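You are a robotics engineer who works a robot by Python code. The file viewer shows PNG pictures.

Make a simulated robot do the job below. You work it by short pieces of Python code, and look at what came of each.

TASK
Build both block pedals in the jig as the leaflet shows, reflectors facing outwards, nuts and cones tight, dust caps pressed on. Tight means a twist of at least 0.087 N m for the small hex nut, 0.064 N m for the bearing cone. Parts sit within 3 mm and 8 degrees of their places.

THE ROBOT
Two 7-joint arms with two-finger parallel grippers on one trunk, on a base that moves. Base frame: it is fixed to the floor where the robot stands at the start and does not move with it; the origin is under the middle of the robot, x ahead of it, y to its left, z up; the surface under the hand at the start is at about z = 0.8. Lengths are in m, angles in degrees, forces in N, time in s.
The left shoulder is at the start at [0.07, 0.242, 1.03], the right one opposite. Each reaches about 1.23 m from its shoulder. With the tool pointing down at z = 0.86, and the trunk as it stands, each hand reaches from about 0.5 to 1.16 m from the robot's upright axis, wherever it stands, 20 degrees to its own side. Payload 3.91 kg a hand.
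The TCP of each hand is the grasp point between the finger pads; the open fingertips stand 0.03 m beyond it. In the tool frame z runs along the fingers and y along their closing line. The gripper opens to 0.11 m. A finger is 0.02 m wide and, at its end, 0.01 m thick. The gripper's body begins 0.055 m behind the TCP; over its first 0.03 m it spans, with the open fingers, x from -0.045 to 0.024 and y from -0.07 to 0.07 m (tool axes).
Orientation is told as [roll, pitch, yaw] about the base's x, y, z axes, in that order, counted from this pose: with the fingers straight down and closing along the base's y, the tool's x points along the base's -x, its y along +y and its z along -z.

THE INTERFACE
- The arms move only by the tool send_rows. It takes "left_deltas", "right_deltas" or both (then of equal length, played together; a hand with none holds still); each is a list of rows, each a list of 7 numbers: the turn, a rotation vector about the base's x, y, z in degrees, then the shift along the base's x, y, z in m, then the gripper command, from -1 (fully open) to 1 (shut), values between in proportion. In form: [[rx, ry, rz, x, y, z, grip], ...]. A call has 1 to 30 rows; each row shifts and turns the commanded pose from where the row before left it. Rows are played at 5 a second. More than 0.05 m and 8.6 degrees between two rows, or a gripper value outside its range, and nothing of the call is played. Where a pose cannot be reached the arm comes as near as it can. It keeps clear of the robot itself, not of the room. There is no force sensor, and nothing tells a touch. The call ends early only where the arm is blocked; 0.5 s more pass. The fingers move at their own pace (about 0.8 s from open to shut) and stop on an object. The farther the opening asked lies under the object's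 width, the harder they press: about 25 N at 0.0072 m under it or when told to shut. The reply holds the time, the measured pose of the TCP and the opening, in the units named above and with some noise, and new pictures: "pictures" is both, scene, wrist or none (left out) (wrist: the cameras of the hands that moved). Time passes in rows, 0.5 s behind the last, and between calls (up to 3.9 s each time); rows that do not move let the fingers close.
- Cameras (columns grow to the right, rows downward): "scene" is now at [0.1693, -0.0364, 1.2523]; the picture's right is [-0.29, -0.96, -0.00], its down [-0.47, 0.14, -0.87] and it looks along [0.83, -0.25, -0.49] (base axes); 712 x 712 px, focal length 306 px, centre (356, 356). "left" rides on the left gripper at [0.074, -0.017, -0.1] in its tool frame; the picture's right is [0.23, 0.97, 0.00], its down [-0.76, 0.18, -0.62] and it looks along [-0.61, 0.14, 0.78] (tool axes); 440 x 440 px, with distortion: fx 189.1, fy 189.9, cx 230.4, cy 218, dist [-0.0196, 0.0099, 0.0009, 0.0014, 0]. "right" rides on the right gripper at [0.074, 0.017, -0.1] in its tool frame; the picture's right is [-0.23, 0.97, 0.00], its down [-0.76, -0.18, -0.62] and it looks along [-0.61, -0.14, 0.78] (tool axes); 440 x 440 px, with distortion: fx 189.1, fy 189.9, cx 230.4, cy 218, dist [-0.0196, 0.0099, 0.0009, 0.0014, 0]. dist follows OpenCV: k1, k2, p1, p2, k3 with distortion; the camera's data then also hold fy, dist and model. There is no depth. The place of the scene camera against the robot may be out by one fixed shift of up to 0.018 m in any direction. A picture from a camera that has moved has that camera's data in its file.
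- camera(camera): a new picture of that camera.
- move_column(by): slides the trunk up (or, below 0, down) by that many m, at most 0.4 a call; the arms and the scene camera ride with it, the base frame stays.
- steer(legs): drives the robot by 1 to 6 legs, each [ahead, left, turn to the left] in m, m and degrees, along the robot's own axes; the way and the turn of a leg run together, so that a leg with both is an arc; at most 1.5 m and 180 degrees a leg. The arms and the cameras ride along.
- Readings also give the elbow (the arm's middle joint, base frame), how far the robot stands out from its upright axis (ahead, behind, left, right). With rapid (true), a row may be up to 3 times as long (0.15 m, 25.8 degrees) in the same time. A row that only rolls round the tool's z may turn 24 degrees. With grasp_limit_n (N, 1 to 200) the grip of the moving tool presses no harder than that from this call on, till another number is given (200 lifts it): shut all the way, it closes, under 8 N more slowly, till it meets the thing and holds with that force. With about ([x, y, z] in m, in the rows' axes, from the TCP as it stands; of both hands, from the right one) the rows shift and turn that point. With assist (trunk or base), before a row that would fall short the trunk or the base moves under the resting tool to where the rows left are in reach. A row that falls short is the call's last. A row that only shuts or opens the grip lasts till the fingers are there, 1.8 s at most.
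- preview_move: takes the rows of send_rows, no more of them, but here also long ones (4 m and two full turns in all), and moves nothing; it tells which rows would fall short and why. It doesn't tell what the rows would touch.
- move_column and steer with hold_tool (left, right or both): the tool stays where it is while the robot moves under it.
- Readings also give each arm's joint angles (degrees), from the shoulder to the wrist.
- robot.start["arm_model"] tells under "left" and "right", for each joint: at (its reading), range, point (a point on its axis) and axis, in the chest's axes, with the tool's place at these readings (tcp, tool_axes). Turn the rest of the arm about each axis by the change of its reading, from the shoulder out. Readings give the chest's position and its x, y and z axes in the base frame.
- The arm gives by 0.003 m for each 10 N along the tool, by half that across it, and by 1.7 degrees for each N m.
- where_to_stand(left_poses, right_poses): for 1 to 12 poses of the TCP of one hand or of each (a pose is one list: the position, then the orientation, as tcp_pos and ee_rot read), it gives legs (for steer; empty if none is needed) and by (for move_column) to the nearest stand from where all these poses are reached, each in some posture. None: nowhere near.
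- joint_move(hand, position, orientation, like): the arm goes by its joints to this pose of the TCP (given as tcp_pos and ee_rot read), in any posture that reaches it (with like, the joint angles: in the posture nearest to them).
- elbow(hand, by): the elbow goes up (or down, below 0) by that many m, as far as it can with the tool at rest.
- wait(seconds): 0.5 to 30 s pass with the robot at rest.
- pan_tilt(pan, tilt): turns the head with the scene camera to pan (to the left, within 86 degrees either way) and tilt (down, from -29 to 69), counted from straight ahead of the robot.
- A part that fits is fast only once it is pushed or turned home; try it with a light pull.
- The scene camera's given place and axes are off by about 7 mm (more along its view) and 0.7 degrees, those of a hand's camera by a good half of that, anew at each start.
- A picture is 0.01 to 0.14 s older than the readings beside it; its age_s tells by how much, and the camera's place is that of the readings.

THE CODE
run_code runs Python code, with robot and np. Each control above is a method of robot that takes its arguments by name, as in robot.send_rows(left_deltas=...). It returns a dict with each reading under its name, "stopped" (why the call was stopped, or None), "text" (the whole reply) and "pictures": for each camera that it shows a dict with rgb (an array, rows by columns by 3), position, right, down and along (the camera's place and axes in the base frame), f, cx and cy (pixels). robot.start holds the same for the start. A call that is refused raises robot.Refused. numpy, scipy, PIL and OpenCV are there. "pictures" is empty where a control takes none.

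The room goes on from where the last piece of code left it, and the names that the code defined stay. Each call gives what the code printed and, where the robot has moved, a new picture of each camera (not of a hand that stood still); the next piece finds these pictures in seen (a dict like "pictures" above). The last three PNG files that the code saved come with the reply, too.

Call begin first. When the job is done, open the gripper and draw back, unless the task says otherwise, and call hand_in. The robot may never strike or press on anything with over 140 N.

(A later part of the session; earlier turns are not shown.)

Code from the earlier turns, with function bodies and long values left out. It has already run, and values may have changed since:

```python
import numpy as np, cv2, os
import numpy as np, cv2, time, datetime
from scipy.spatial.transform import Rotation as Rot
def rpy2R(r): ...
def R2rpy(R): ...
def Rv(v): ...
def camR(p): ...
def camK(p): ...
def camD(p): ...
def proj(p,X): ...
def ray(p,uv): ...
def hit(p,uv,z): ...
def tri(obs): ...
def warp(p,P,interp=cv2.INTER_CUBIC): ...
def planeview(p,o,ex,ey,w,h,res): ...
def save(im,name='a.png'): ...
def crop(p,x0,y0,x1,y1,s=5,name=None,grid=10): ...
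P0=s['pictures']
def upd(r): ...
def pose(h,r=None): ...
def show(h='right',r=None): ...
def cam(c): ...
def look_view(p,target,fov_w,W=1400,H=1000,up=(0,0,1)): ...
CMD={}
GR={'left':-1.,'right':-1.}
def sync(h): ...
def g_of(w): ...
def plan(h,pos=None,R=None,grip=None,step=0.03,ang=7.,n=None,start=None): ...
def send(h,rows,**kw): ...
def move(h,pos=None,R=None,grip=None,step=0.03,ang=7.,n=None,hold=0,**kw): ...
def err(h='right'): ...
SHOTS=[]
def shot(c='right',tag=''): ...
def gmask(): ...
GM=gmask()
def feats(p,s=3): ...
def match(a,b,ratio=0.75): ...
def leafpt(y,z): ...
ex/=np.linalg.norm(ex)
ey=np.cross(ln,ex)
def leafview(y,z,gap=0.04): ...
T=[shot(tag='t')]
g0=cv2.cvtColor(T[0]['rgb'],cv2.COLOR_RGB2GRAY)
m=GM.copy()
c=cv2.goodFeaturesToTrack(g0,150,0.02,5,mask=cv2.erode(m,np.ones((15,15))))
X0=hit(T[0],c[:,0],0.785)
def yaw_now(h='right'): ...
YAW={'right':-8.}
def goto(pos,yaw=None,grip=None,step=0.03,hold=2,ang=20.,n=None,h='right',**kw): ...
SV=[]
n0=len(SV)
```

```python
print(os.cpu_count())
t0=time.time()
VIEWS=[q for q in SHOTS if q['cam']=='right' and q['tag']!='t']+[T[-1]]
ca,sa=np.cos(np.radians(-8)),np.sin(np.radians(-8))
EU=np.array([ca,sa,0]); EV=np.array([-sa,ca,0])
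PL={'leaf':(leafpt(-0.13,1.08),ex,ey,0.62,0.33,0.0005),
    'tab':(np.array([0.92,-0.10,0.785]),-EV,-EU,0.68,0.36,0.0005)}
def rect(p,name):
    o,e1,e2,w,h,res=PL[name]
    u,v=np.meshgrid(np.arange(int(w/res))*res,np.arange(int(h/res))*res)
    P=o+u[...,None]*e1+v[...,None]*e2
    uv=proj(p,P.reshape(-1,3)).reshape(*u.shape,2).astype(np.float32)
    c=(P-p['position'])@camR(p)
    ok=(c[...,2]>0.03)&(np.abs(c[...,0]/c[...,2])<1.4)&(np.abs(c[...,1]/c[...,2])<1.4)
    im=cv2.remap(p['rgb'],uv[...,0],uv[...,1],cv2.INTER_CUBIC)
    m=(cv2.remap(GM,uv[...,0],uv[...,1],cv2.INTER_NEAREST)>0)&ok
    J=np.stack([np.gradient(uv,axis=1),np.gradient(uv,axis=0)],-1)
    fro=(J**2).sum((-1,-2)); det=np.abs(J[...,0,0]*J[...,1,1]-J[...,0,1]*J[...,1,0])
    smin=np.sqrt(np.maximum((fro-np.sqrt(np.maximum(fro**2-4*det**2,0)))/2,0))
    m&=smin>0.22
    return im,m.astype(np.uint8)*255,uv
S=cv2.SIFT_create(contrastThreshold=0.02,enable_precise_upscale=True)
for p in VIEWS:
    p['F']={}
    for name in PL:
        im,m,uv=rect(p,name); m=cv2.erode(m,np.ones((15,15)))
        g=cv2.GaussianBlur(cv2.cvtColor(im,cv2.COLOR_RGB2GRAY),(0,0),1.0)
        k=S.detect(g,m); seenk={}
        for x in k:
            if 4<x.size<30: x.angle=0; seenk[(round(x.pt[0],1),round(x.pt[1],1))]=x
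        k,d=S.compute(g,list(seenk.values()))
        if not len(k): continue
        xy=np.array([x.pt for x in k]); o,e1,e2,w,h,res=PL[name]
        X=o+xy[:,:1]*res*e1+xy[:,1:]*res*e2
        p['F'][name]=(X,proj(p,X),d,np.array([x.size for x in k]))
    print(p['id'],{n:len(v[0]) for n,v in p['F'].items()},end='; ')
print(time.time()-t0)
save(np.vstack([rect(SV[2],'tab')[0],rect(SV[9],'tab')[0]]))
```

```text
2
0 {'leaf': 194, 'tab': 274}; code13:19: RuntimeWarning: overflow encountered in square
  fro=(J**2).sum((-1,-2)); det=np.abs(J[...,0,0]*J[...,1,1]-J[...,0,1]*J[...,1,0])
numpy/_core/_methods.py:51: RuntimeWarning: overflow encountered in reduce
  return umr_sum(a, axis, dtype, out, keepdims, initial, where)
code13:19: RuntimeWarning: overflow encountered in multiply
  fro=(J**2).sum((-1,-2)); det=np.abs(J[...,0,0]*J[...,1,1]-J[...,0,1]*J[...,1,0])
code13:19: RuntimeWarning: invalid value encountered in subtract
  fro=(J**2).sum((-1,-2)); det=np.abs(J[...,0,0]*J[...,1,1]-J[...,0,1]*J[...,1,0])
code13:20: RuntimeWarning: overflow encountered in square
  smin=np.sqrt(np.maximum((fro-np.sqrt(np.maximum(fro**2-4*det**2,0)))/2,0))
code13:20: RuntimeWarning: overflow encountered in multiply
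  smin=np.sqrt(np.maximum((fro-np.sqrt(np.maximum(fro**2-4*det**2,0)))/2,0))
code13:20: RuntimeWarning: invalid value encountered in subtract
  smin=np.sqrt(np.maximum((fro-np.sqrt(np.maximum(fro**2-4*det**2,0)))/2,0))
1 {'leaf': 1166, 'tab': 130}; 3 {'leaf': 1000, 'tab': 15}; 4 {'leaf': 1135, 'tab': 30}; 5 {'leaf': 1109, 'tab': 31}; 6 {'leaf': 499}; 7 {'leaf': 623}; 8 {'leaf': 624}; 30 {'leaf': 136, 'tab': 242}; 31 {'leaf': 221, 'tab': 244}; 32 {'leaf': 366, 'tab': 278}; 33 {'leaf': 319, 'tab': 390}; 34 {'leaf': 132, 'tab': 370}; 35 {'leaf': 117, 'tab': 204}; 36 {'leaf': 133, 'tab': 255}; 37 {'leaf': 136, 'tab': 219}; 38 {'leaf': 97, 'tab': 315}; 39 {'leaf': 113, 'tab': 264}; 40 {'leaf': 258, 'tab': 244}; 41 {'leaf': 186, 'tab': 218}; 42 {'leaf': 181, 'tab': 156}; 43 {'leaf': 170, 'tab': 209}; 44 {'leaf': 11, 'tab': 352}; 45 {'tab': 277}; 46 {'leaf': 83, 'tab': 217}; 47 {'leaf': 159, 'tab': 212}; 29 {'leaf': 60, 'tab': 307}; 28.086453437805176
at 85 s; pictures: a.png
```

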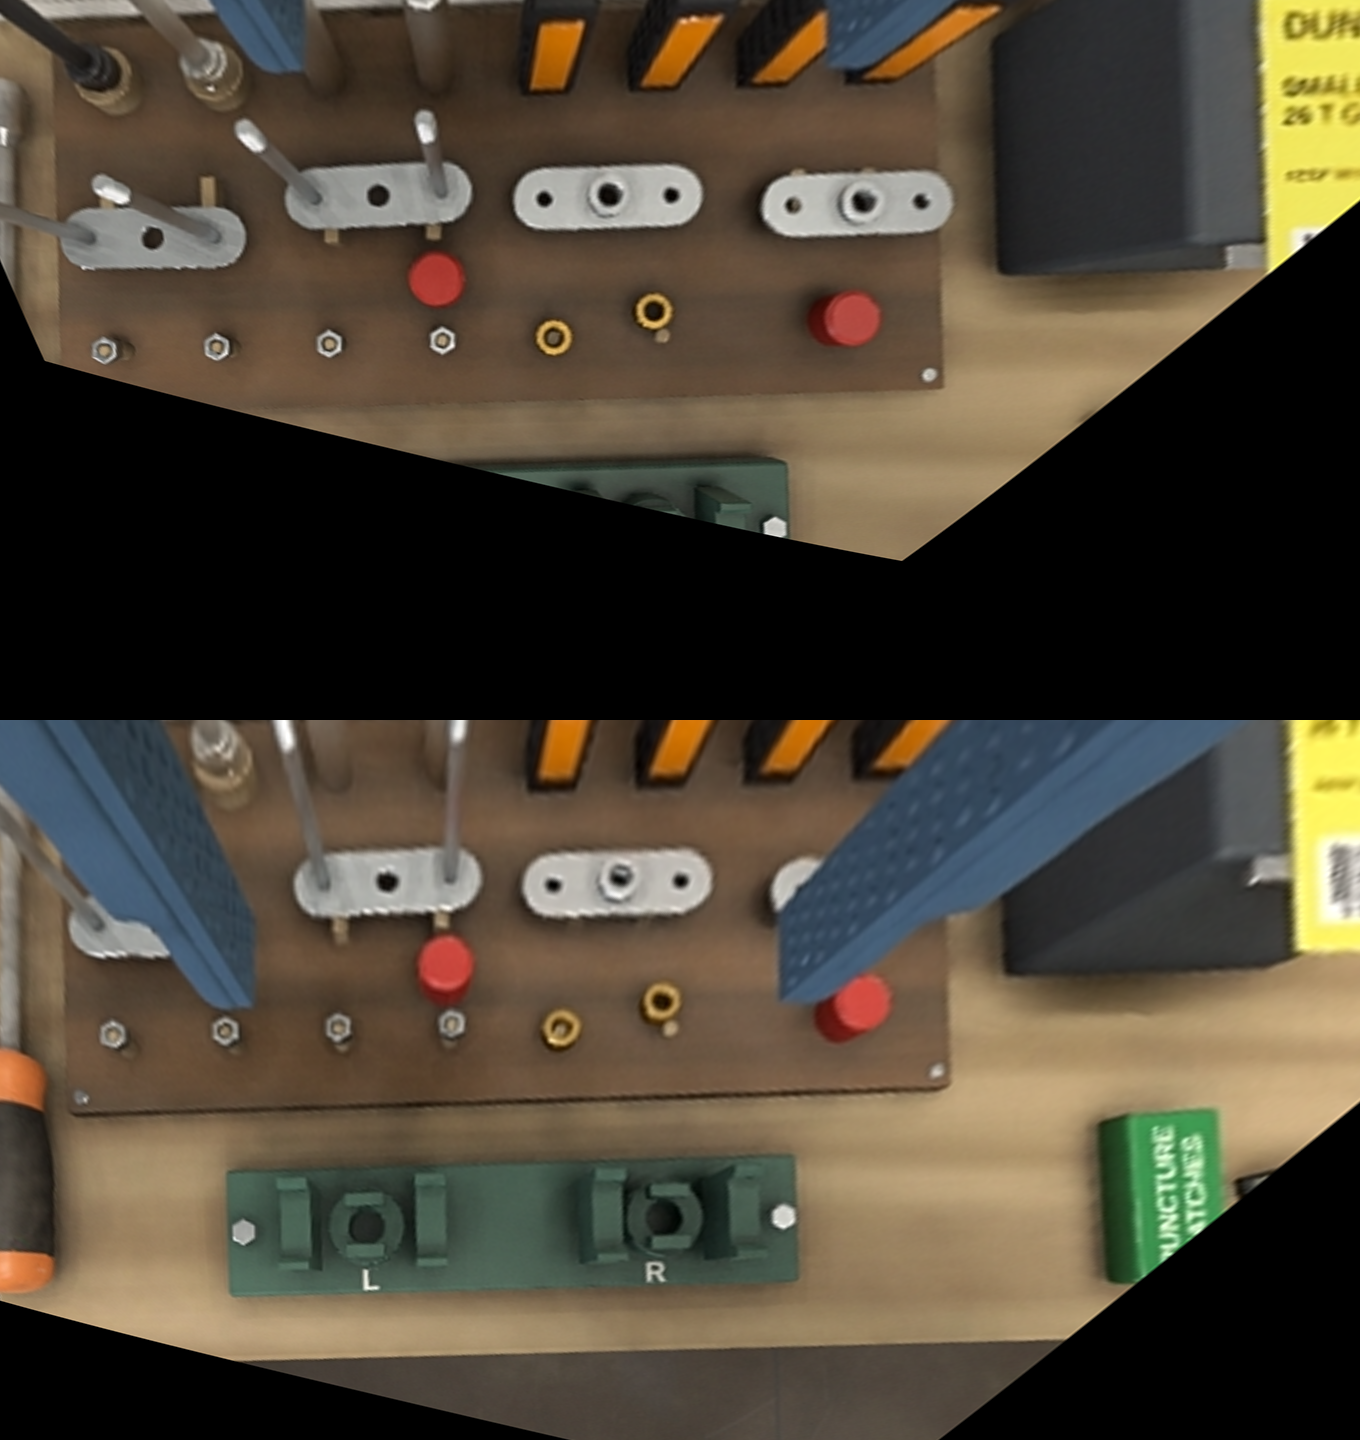

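```python
import scipy.sparse as sp, scipy.sparse.linalg as spl
import warnings; warnings.filterwarnings('ignore')
t0=time.time()
par={}
def find(x):
    while par.setdefault(x,x)!=x:
        par[x]=par[par[x]]; x=par[x]
    return x
for i,a in enumerate(VIEWS):
  for j,b in enumerate(VIEWS[:i]):
    for name in PL:
        if name not in a['F'] or name not in b['F']: continue
        Xa,ua,da,sa_=a['F'][name]; Xb,ub,db,sb=b['F'][name]
        if len(Xa)<3 or len(Xb)<3: continue
        D=np.sqrt(np.maximum((da**2).sum(1)[:,None]+(db**2).sum(1)[None]-2*da@db.T,0))
        G=np.sqrt(np.maximum((Xa**2).sum(1)[:,None]+(Xb**2).sum(1)[None]-2*Xa@Xb.T,0))
        D[G>(0.015 if name=='leaf' else 0.03)]=1e4
        D[np.abs(np.log(sa_[:,None]/sb[None]))>0.25]=1e4
        jb=D.argmin(1); ia=D.argmin(0); sr=np.partition(D,1,axis=1)
        for k in range(len(Xa)):
            if ia[jb[k]]==k and sr[k,0]<(130 if name=='leaf' else 150) and sr[k,0]<0.7*sr[k,1]:
                par[find((i,name,k))]=find((j,name,jb[k]))
tr={}
for x in list(par): tr.setdefault(find(x),[]).append(x)
tracks=[t for t in tr.values() if len(t)>=3 and len({x[0] for x in t})==len(t)]
print(len(tracks),sum(t[0][1]=='tab' for t in tracks),time.time()-t0)
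# nominal mounting
p=P0['right']; Rn=np.array([[-0.23,0.97,0],[-0.76,-0.18,-0.62],[-0.61,-0.14,0.78]]).T
ms=[(q['right_pose'][1].T@(q['position']-q['right_pose'][0]),Rot.from_matrix(q['right_pose'][1].T@camR(q)).as_rotvec()) for q in VIEWS]
tn=np.mean([m[0] for m in ms],0); Rn=Rot.from_rotvec([m[1] for m in ms]).mean().as_matrix()
print(tn,np.std([m[0] for m in ms],0),Rn)
K0=np.array([189.1,189.9,230.4,218.0]); D0=np.array([-0.0196,0.0099,0.0009,0.0014])
def pj(c,K,Dd=D0):
    x=c[:,0]/c[:,2]; y=c[:,1]/c[:,2]; k1,k2,p1,p2=Dd; r2=x*x+y*y; f=1+k1*r2+k2*r2*r2
    return np.stack([K[0]*(x*f+2*p1*x*y+p2*(r2+2*x*x))+K[2],K[1]*(y*f+p1*(r2+2*y*y)+2*p2*x*y)+K[3]],1)
vi=np.array([x[0] for t in tracks for x in t]); ti=np.array([k for k,t in enumerate(tracks) for x in t])
uv=np.array([VIEWS[x[0]]['F'][x[1]][1][x[2]] for t in tracks for x in t])
XP=np.array([tri([(VIEWS[x[0]],VIEWS[x[0]]['F'][x[1]][1][x[2]]) for x in t])[0] for t in tracks])
X00=np.array([VIEWS[t[0][0]]['F'][t[0][1]][0][t[0][2]] for t in tracks]); bad=np.linalg.norm(XP-X00,axis=1)>0.06; XP[bad]=X00[bad]
TP=np.array([(q['right_pose'][0]+q['position']-q['right_pose'][1]@tn)/2 for q in VIEWS]); TR=np.array([q['right_pose'][1] for q in VIEWS])
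nV=len(VIEWS)
def resid(g,V,X):
    Rt=Rot.from_rotvec(np.radians(V[:,3:])).as_matrix()@TR; pt=TP+V[:,:3]/1000
    Rc=Rt@(Rv(g[3:6])@Rn); pc=pt+Rt@(tn+g[:3]/1000)
    c=np.einsum('ni,nij->nj',X[ti]/1000-pc[vi],Rc[vi]); return pj(c,K0+g[6:10])-uv
def BA(g,V,X,its=12,sc=0.3,gs=np.array([5,5,5,.6,.6,.6,.05,.05,.05,.05])):
    N=len(vi); nG=len(g); nX=len(X)
    for it in range(its):
        r=resid(g,V,X); e=np.linalg.norm(r,axis=1); s_=max(sc,3*0.6**it); w=1/np.sqrt(1+(e/s_)**2)/0.25
        I=[];Jc=[];Vv=[]; rows=np.arange(2*N).reshape(N,2); h=1e-4
        def add(dr,col): I.append(rows.ravel()); Jc.append(np.repeat(col,2)); Vv.append(((dr-r)/h*w[:,None]).ravel())
        for k in range(nG): g2=g.copy(); g2[k]+=h; add(resid(g2,V,X),np.full(N,k))
        for k in range(6): V2=V.copy(); V2[:,k]+=h; add(resid(g,V2,X),nG+vi*6+k)
        for k in range(3): X2=X.copy(); X2[:,k]+=h; add(resid(g,V,X2),nG+nV*6+ti*3+k)
        J=sp.csr_matrix((np.concatenate(Vv),(np.concatenate(I),np.concatenate(Jc))),shape=(2*N,nG+nV*6+nX*3))
        pw=np.r_[1/gs**2,np.tile([1/.6**2]*3+[1/.12**2]*3,nV),np.full(nX*3,1e-4)]; x0=np.r_[g,V.ravel(),np.zeros(nX*3)]
        H=(J.T@J+sp.diags(pw)).tocsc(); lu=spl.splu(H); dx=-lu.solve(J.T@(r*w[:,None]).ravel()+pw*x0)
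        g=g+dx[:nG]; V=V+dx[nG:nG+nV*6].reshape(-1,6); X=X+dx[nG+nV*6:].reshape(-1,3)
    e=np.linalg.norm(resid(g,V,X),axis=1)
    sd=[np.sqrt(lu.solve(np.eye(1,H.shape[0],k)[0])[k]) for k in range(nG)]
    print('med',np.median(e),'g',g,'sd',np.array(sd)); return g,V,X,e
g,V,X,e=BA(np.zeros(10),np.zeros((nV,6)),XP*1000)
for q,v,k in zip(VIEWS,V,range(nV)): print(q['id'],np.round(v,2),(vi==k).sum(),np.round(np.median(e[vi==k]),2))
g2,V2,X2,e2=BA(g,V,X,8,gs=np.array([5,5,5,.6,.6,.6,2,2,2,2]))
print(time.time()-t0)
```

```text
783 151 2.369347095489502
[ 0.0738  0.017  -0.1007] [0.0009 0.0009 0.0007] [[-0.2274 -0.7615 -0.607 ]
 [ 0.9738 -0.1776 -0.142 ]
 [ 0.0004 -0.6234  0.7819]]
med 0.11434632731145342 g [-2.4188  0.7421  6.4751 -0.5971 -0.086   0.1312  0.0618 -0.0366 -0.0675 -0.0537] sd [0.2286 0.1935 0.4144 0.0341 0.0412 0.0542 0.0404 0.0436 0.0435 0.0466]
0 [-0.44  0.69  0.2   0.04  0.06  0.1 ] 71 0.16
1 [0.19 0.57 0.26 0.01 0.   0.01] 258 0.16
3 [ 0.35 -0.21  0.11 -0.02 -0.02  0.01] 401 0.09
4 [-0.02 -0.22  0.03  0.03 -0.01  0.07] 440 0.11
5 [ 0.79  0.2   0.13  0.02 -0.01  0.05] 400 0.12
6 [-1.09 -0.31  0.62  0.    0.03  0.02] 232 0.08
7 [-0.17  0.14 -0.32  0.03  0.04  0.05] 295 0.09
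8 [ 0.17 -0.42 -0.73 -0.02  0.06 -0.02] 251 0.09
30 [-0.01  0.22  0.51 -0.05  0.   -0.02] 41 0.15
31 [ 0.29  0.13 -0.71 -0.02 -0.02 -0.02] 89 0.11
32 [-0.27 -0.32  0.29 -0.06 -0.08 -0.05] 128 0.14
33 [-0.3   0.25 -0.08 -0.01 -0.02 -0.1 ] 88 0.15
34 [ 0.31 -0.34  0.05 -0.11 -0.05 -0.12] 34 0.18
35 [-0.07  0.45 -0.13  0.01 -0.09  0.09] 65 0.18
36 [ 0.26 -0.05  0.1  -0.02 -0.01 -0.01] 63 0.13
37 [ 0.56  0.03 -0.27  0.1  -0.01  0.08] 69 0.11
38 [-0.03 -0.09  0.04 -0.01 -0.05  0.01] 42 0.14
39 [ 0.19 -0.65 -0.06 -0.02 -0.02 -0.01] 61 0.14
40 [ 0.51 -0.88  0.21 -0.03 -0.    0.01] 91 0.15
41 [-0.47  0.58 -0.12 -0.06  0.04 -0.07] 109 0.1
42 [-0.22  0.63 -0.82 -0.01  0.03 -0.03] 96 0.08
43 [ 0.79 -0.17 -0.11  0.03 -0.08 -0.1 ] 45 0.14
44 [ 0.05 -0.02  0.01  0.03  0.    0.03] 22 0.15
45 [-0.36  0.23 -0.11  0.07  0.04  0.07] 33 0.17
46 [-0.36  0.19 -0.03  0.01  0.04  0.05] 32 0.15
47 [-0.31 -0.44  0.08 -0.01  0.06 -0.  ] 89 0.12
29 [-0.33 -0.19  0.86  0.    0.02 -0.01] 58 0.13
med 0.11463402025325305 g [-2.2374  0.5394  7.1445 -0.5921 -0.0233  0.1483 -0.1405 -0.1326 -0.3763 -0.5422] sd [0.2812 0.2124 0.5011 0.0344 0.0478 0.0544 0.1725 0.1702 0.0914 0.1982]
7.660399675369263
at 85 s; pictures: none, as the robot has not moved
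```

```python
K0=np.array([189.1,189.9,229.9,217.5])
g=g2.copy(); g[6:]=0
g,V,X,e=BA(g,V2,X2,8,gs=np.array([5,5,5,.6,.6,.6,.01,.01,.01,.01]))
HE={'right':(tn+g[:3]/1000,Rv(g[3:6])@Rn)}; NOM={'right':tn.copy()}
print(HE)
def setpose(p,pt,Rt):
    t,Rc=HE[p['cam']]; p['tp']=np.array(pt); p['tR']=Rt; M=Rt@Rc
    p['position']=pt+Rt@t; p['right'],p['down'],p['along']=M.T
def fix(p):
    c=p['cam']
    if c not in HE or 'raw' in p: return p
    p['raw']={k:p[k] for k in ('position','right','down','along')}
    p['cx']-=.5; p['cy']-=.5
    pt,Rt=p[c+'_pose']; p['tp0']=(pt+p['position']-Rt@NOM[c])/2; p['tR0']=Rt
    setpose(p,p['tp0'],Rt); return p
for q in SHOTS: fix(q)
for q,v in zip(VIEWS,V): setpose(q,q['tp0']+v[:3]/1000,Rv(v[3:])@q['tR0'])
_shot=shot
def shot(c='right',tag=''): return fix(_shot(c,tag))
MAPX=X/1000
ln_=np.array([t[0][1]=='leaf' for t in tracks])
A=np.c_[np.ones(ln_.sum()),MAPX[ln_,1],MAPX[ln_,2]]; keep=np.ones(len(A),bool)
for th in (0.02,0.005,0.002,0.001):
    co=np.linalg.lstsq(A[keep],MAPX[ln_,0][keep],rcond=None)[0]; keep=np.abs(A@co-MAPX[ln_,0])<th
print('leaf',co,keep.sum(),np.degrees(np.arctan(co[1])))
q=SV[9]
tabx=MAPX[~ln_]; print(np.round(tabx[(tabx[:,0]<0.73)&(tabx[:,1]>-0.48)],4))
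def toolpts(p,Xt): return np.array(Xt)@p['tR'].T+p['tp']
c=crop(q,120,140,400,300,5)
for sx in (-1,1):
  for sy in (-1,1):
    for yy in (0.055,0.065):
      u=proj(q,toolpts(q,[[0.01*sx,yy*sy,0.03]]))[0]; cv2.circle(c,(int((u[0]-120+.5)*5),int((u[1]-140+.5)*5)),3,(255,0,0),-1)
save(c)
```

```text
med 0.11514955293346937 g [-2.1242  0.4512  7.0329 -0.5832 -0.0336  0.1563 -0.0005 -0.0002  0.0014  0.0002] sd [0.2237 0.1891 0.4101 0.034  0.0407 0.0541 0.0098 0.0099 0.0099 0.01  ]
{'right': (array([ 0.0717,  0.0175, -0.0937]), array([[-0.23  , -0.7606, -0.6071],
       [ 0.9731, -0.186 , -0.1357],
       [-0.0097, -0.622 ,  0.783 ]]))}
leaf [0.4438 0.116  0.5795] 578 6.617907348083583
[[ 0.6527 -0.1977  0.8189]
 [ 0.6951 -0.2503  0.8268]
 [ 0.6226 -0.2436  0.8142]
 [ 0.617  -0.2431  0.8144]
 [ 0.6183 -0.2455  0.814 ]
 [ 0.726  -0.296   0.823 ]
 [ 0.7206 -0.3018  0.8236]
 [ 0.6031 -0.3655  0.8142]
 [ 0.6045 -0.3698  0.8151]
 [ 0.6074 -0.372   0.8133]
 [ 0.7141 -0.3936  0.8141]
 [ 0.7269 -0.2992  0.824 ]
 [ 0.7214 -0.3877  0.8156]
 [ 0.7061 -0.3903  0.8117]
 [ 0.7299 -0.2033  0.823 ]
 [ 0.7246 -0.2511  0.8226]
 [ 0.7244 -0.2919  0.8234]
 [ 0.7174 -0.2945  0.8231]
 [ 0.7263 -0.2957  0.8234]
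 [ 0.7191 -0.2987  0.8232]
 [ 0.627  -0.4223  0.8176]
 [ 0.7293 -0.3832  0.8166]
 [ 0.71   -0.3907  0.8128]
 [ 0.6059 -0.3681  0.8149]
 [ 0.6221 -0.4184  0.8178]
 [ 0.7277 -0.2928  0.8233]
 [ 0.7218 -0.2952  0.8226]
 [ 0.7205 -0.3473  0.8159]
 [ 0.6771 -0.4525  0.798 ]
 [ 0.609  -0.3663  0.8148]
 [ 0.6074 -0.3714  0.8147]
 [ 0.6162 -0.421   0.8178]
 [ 0.6262 -0.4282  0.818 ]
 [ 0.6157 -0.427   0.8179]
 [ 0.7174 -0.3827  0.8161]
 [ 0.7143 -0.3929  0.8143]
 [ 0.6207 -0.4309  0.8177]
 [ 0.6419 -0.1965  0.8181]
 [ 0.6466 -0.2003  0.8178]
 [ 0.7294 -0.2516  0.8224]
 [ 0.7234 -0.299   0.8237]
 [ 0.726  -0.1399  0.7618]
 [ 0.6535 -0.1918  0.8185]
 [ 0.6424 -0.2594  0.8263]
 [ 0.7216 -0.2957  0.8233]
 [ 0.6486 -0.1019  0.8125]
 [ 0.7123 -0.1204  0.8005]
 [ 0.7164 -0.1209  0.7975]
 [ 0.7179 -0.1331  0.7798]
 [ 0.6487 -0.1871  0.8146]
 [ 0.6753 -0.1901  0.8116]
 [ 0.6542 -0.19    0.816 ]
 [ 0.6307 -0.2508  0.8322]
 [ 0.6144 -0.338   0.8431]
 [ 0.6389 -0.3539  0.8365]
 [ 0.6928 -0.4407  0.7373]
 [ 0.6171 -0.3768  0.8261]
 [ 0.6694 -0.4525  0.8256]
 [ 0.6856 -0.3174  0.8154]
 [ 0.6778 -0.4508  0.7984]
 [ 0.6366 -0.4447  0.8094]
 [ 0.6936 -0.2915  0.7976]
 [ 0.6817 -0.4108  0.8085]
 [ 0.7253 -0.3915  0.8161]
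 [ 0.6926 -0.3235  0.7958]
 [ 0.7226 -0.2887  0.8227]
 [ 0.6046 -0.3697  0.8146]
 [ 0.7128 -0.3868  0.8136]
 [ 0.7271 -0.3806  0.8152]
 [ 0.6602 -0.3102  0.815 ]
 [ 0.7194 -0.3957  0.816 ]
 [ 0.7224 -0.2888  0.8239]
 [ 0.7198 -0.379   0.8154]
 [ 0.6476 -0.4331  0.8063]
 [ 0.6212 -0.4245  0.818 ]
 [ 0.7085 -0.3399  0.817 ]
 [ 0.7213 -0.3356  0.8155]
 [ 0.5686 -0.3938  0.8   ]
 [ 0.7155 -0.3812  0.8178]
 [ 0.7042 -0.3591  0.7287]
 [ 0.6181 -0.3619  0.8284]
 [ 0.6275 -0.3753  0.8197]
 [ 0.6438 -0.221   0.8351]]
at 85 s; pictures: a.png
```

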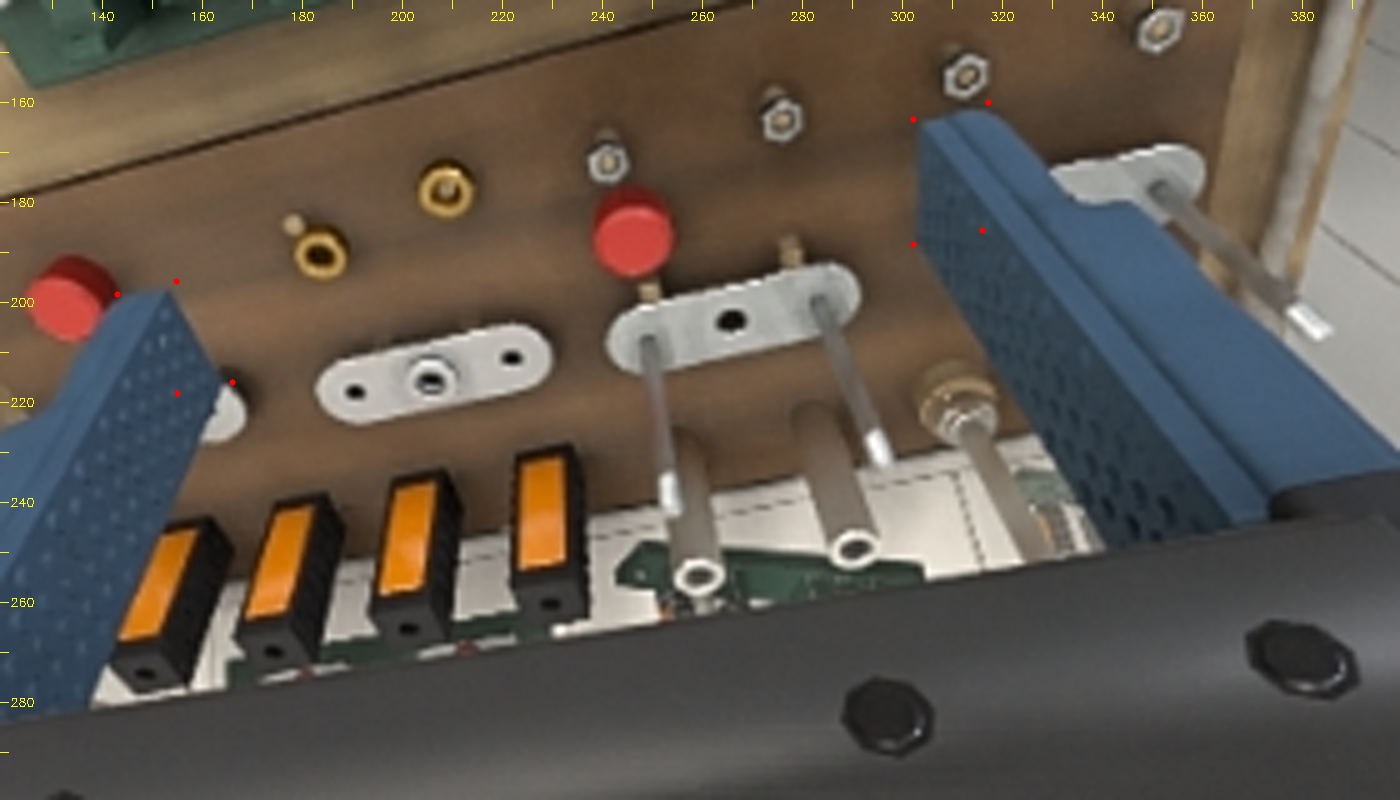

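```python
WY=-6.5; WO=np.array([0.635,-0.310,0.8]); WR=Rv([0,0,WY])
def W(x,y=None,z=None):
    v=np.array(x,float) if y is None else np.array([x,y,z],float)
    return WO+(v/1000)@WR.T
def toW(P): return (np.array(P)-WO)@WR*1000
def hitW(p,uv,z): return toW(hit(p,uv,0.8+z/1000))
def triW(obs):
    X,e=tri(obs); return np.round(toW(X),2),np.round(np.abs(e).max(),2)
def ortho(p,x,y,z,hw,hh=None,s=10,grid=5,label=True):
    """view of plane z (W, mm) about (x,y); picture right = -y, up = +x"""
    hh=hh or hw
    u,v=np.meshgrid((np.arange(int(2*hw*s))-hw*s)/s,(np.arange(int(2*hh*s))-hh*s)/s)
    im=warp(p,W(np.stack([x-v,y-u,np.full_like(u,z)],-1)))
    if grid:
        for yy in range(int(np.ceil((y-hw)/grid))*grid,int(y+hw),grid):
            U=int(round((y-yy+hw)*s)); cv2.line(im,(U,0),(U,7),(255,255,0),1)
            if label and yy%(2*grid)==0: cv2.putText(im,str(yy),(U-10,19),0,.38,(255,255,0),1)
        for xx in range(int(np.ceil((x-hh)/grid))*grid,int(x+hh),grid):
            U=int(round((x-xx+hh)*s)); cv2.line(im,(0,U),(7,U),(255,255,0),1)
            if label and xx%(2*grid)==0: cv2.putText(im,str(xx),(9,U+4),0,.38,(255,255,0),1)
    return im
a,b=SHOTS[0],SHOTS[1]
print('tubes',triW([(a,(253,233)),(b,(211.5,95.5))]),triW([(a,(280.5,228)),(b,(248,85))]))
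print('spindle',triW([(a,(316.5,239)),(b,(293.5,102))]))
print('rod',triW([(a,(248,217)),(b,(200,74))]))
print('block',triW([(a,(227,237)),(b,(176.5,106))]))
save(np.vstack([ortho(SV[i],0,0,14.5,140,40,s=5) for i in (9,4,17,14)]))
```

```text
tubes (array([200.66,  24.45,  73.82]), np.float64(0.1)) (array([195.72,  71.24,  77.72]), np.float64(0.3))
spindle (array([196.2 , 117.67, 113.68]), np.float64(0.2))
rod (array([150.63,  22.42,  89.99]), np.float64(0.0))
block (array([192.52, -20.35,  81.66]), np.float64(0.2))
at 85 s; pictures: a.png
```

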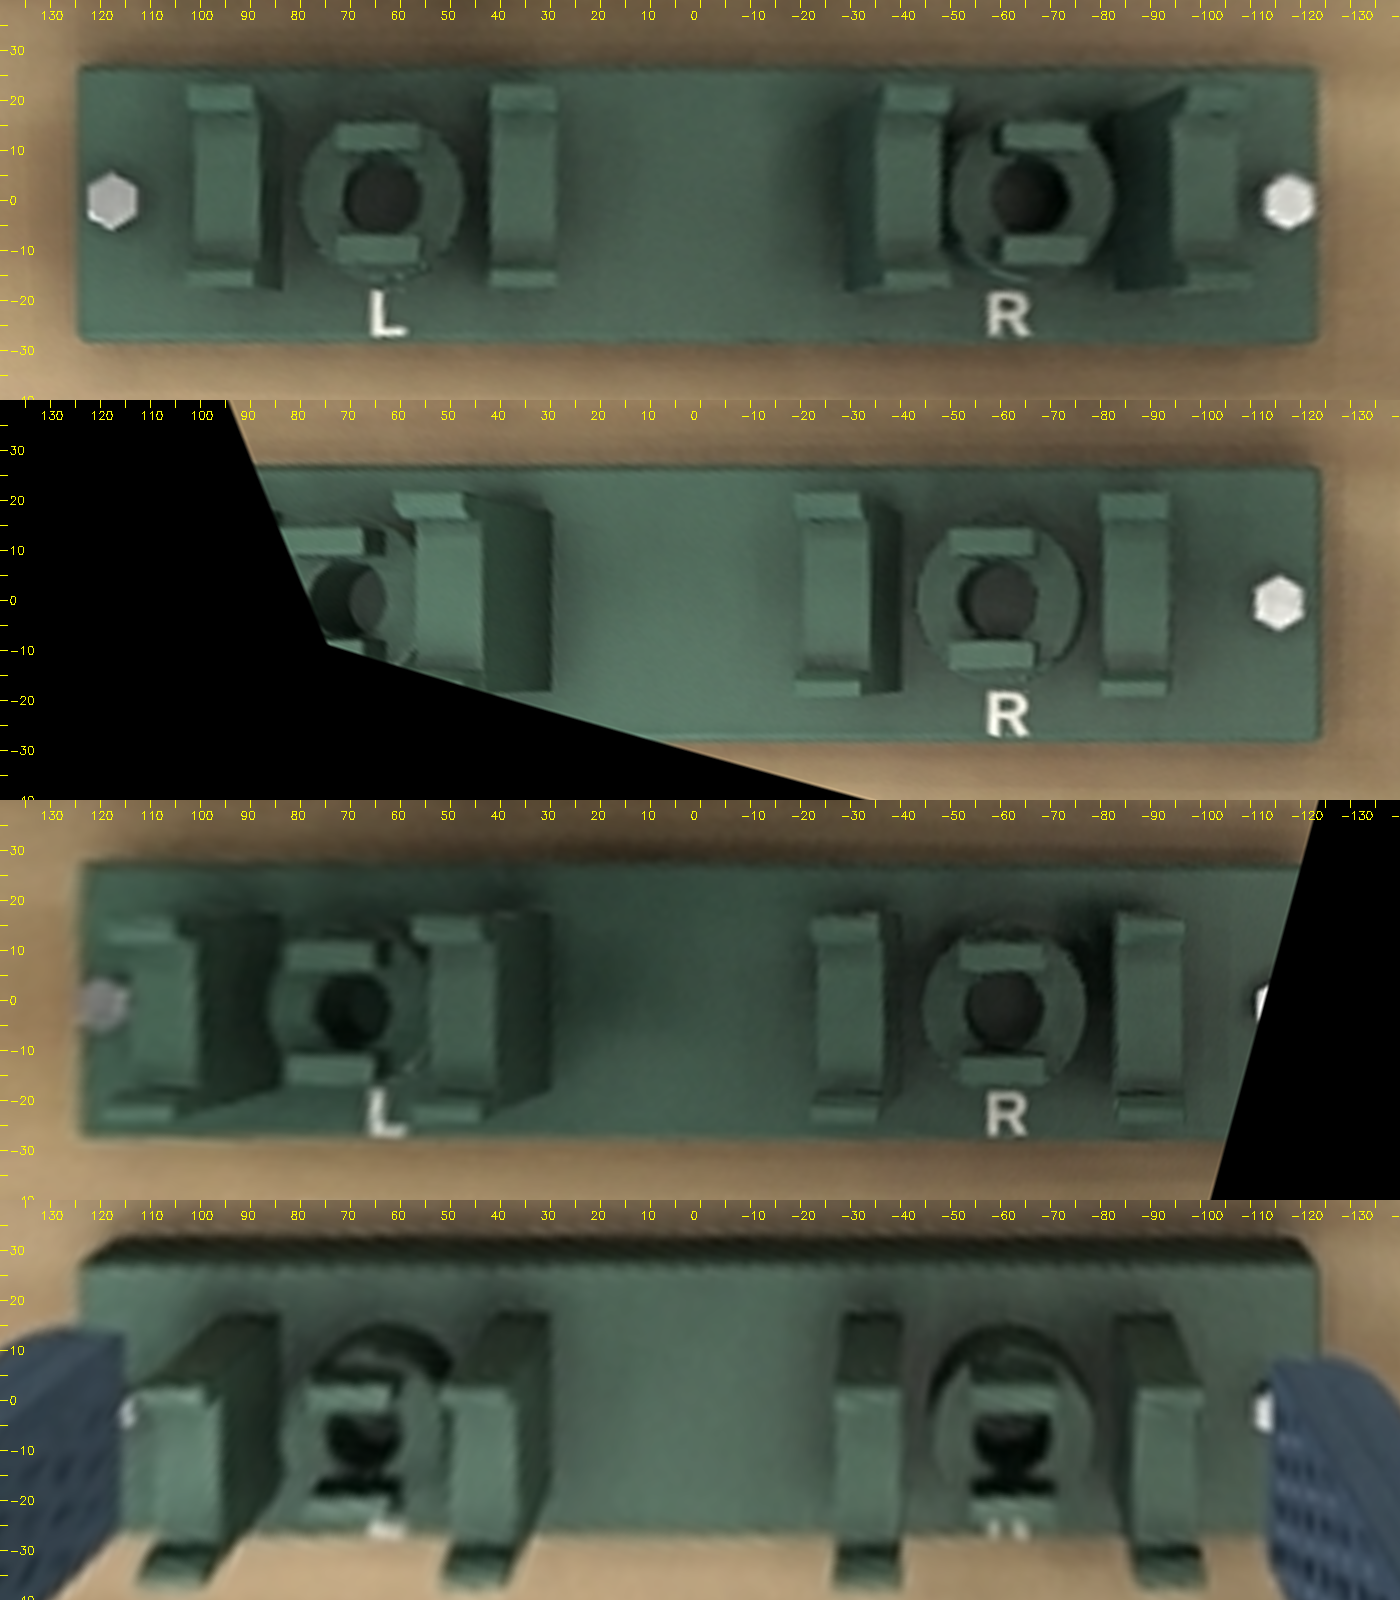

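```python
def gw(x=None,y=None,z=None,yaw=None,h='right',**kw):
    c=toW(CMD[h][0]); t=[c[i] if v is None else v for i,v in enumerate((x,y,z))]
    return goto(W(t),None if yaw is None else yaw+WY,h=h,**kw)
JV=[]
for a in [(0,-62,100,90),(0,40,100,90),(0,62,100,0),(40,62,95,0),(0,0,100,0),(0,-62,100,0),(40,-62,95,0),(0,-62,100,-90),(0,30,100,-90)]:
    gw(*a); JV.append(shot(tag='jig'))
save(np.vstack([np.hstack([q['rgb'][:300] for q in JV[i:i+3]]) for i in (0,3,6)]),'a.png')
crop(JV[3],120,0,400,200,5,'b.png')
crop(JV[0],120,30,340,260,5,'c.png');
```

```text
at 100 s; pictures: scene, right, a.png, b.png, c.png
```

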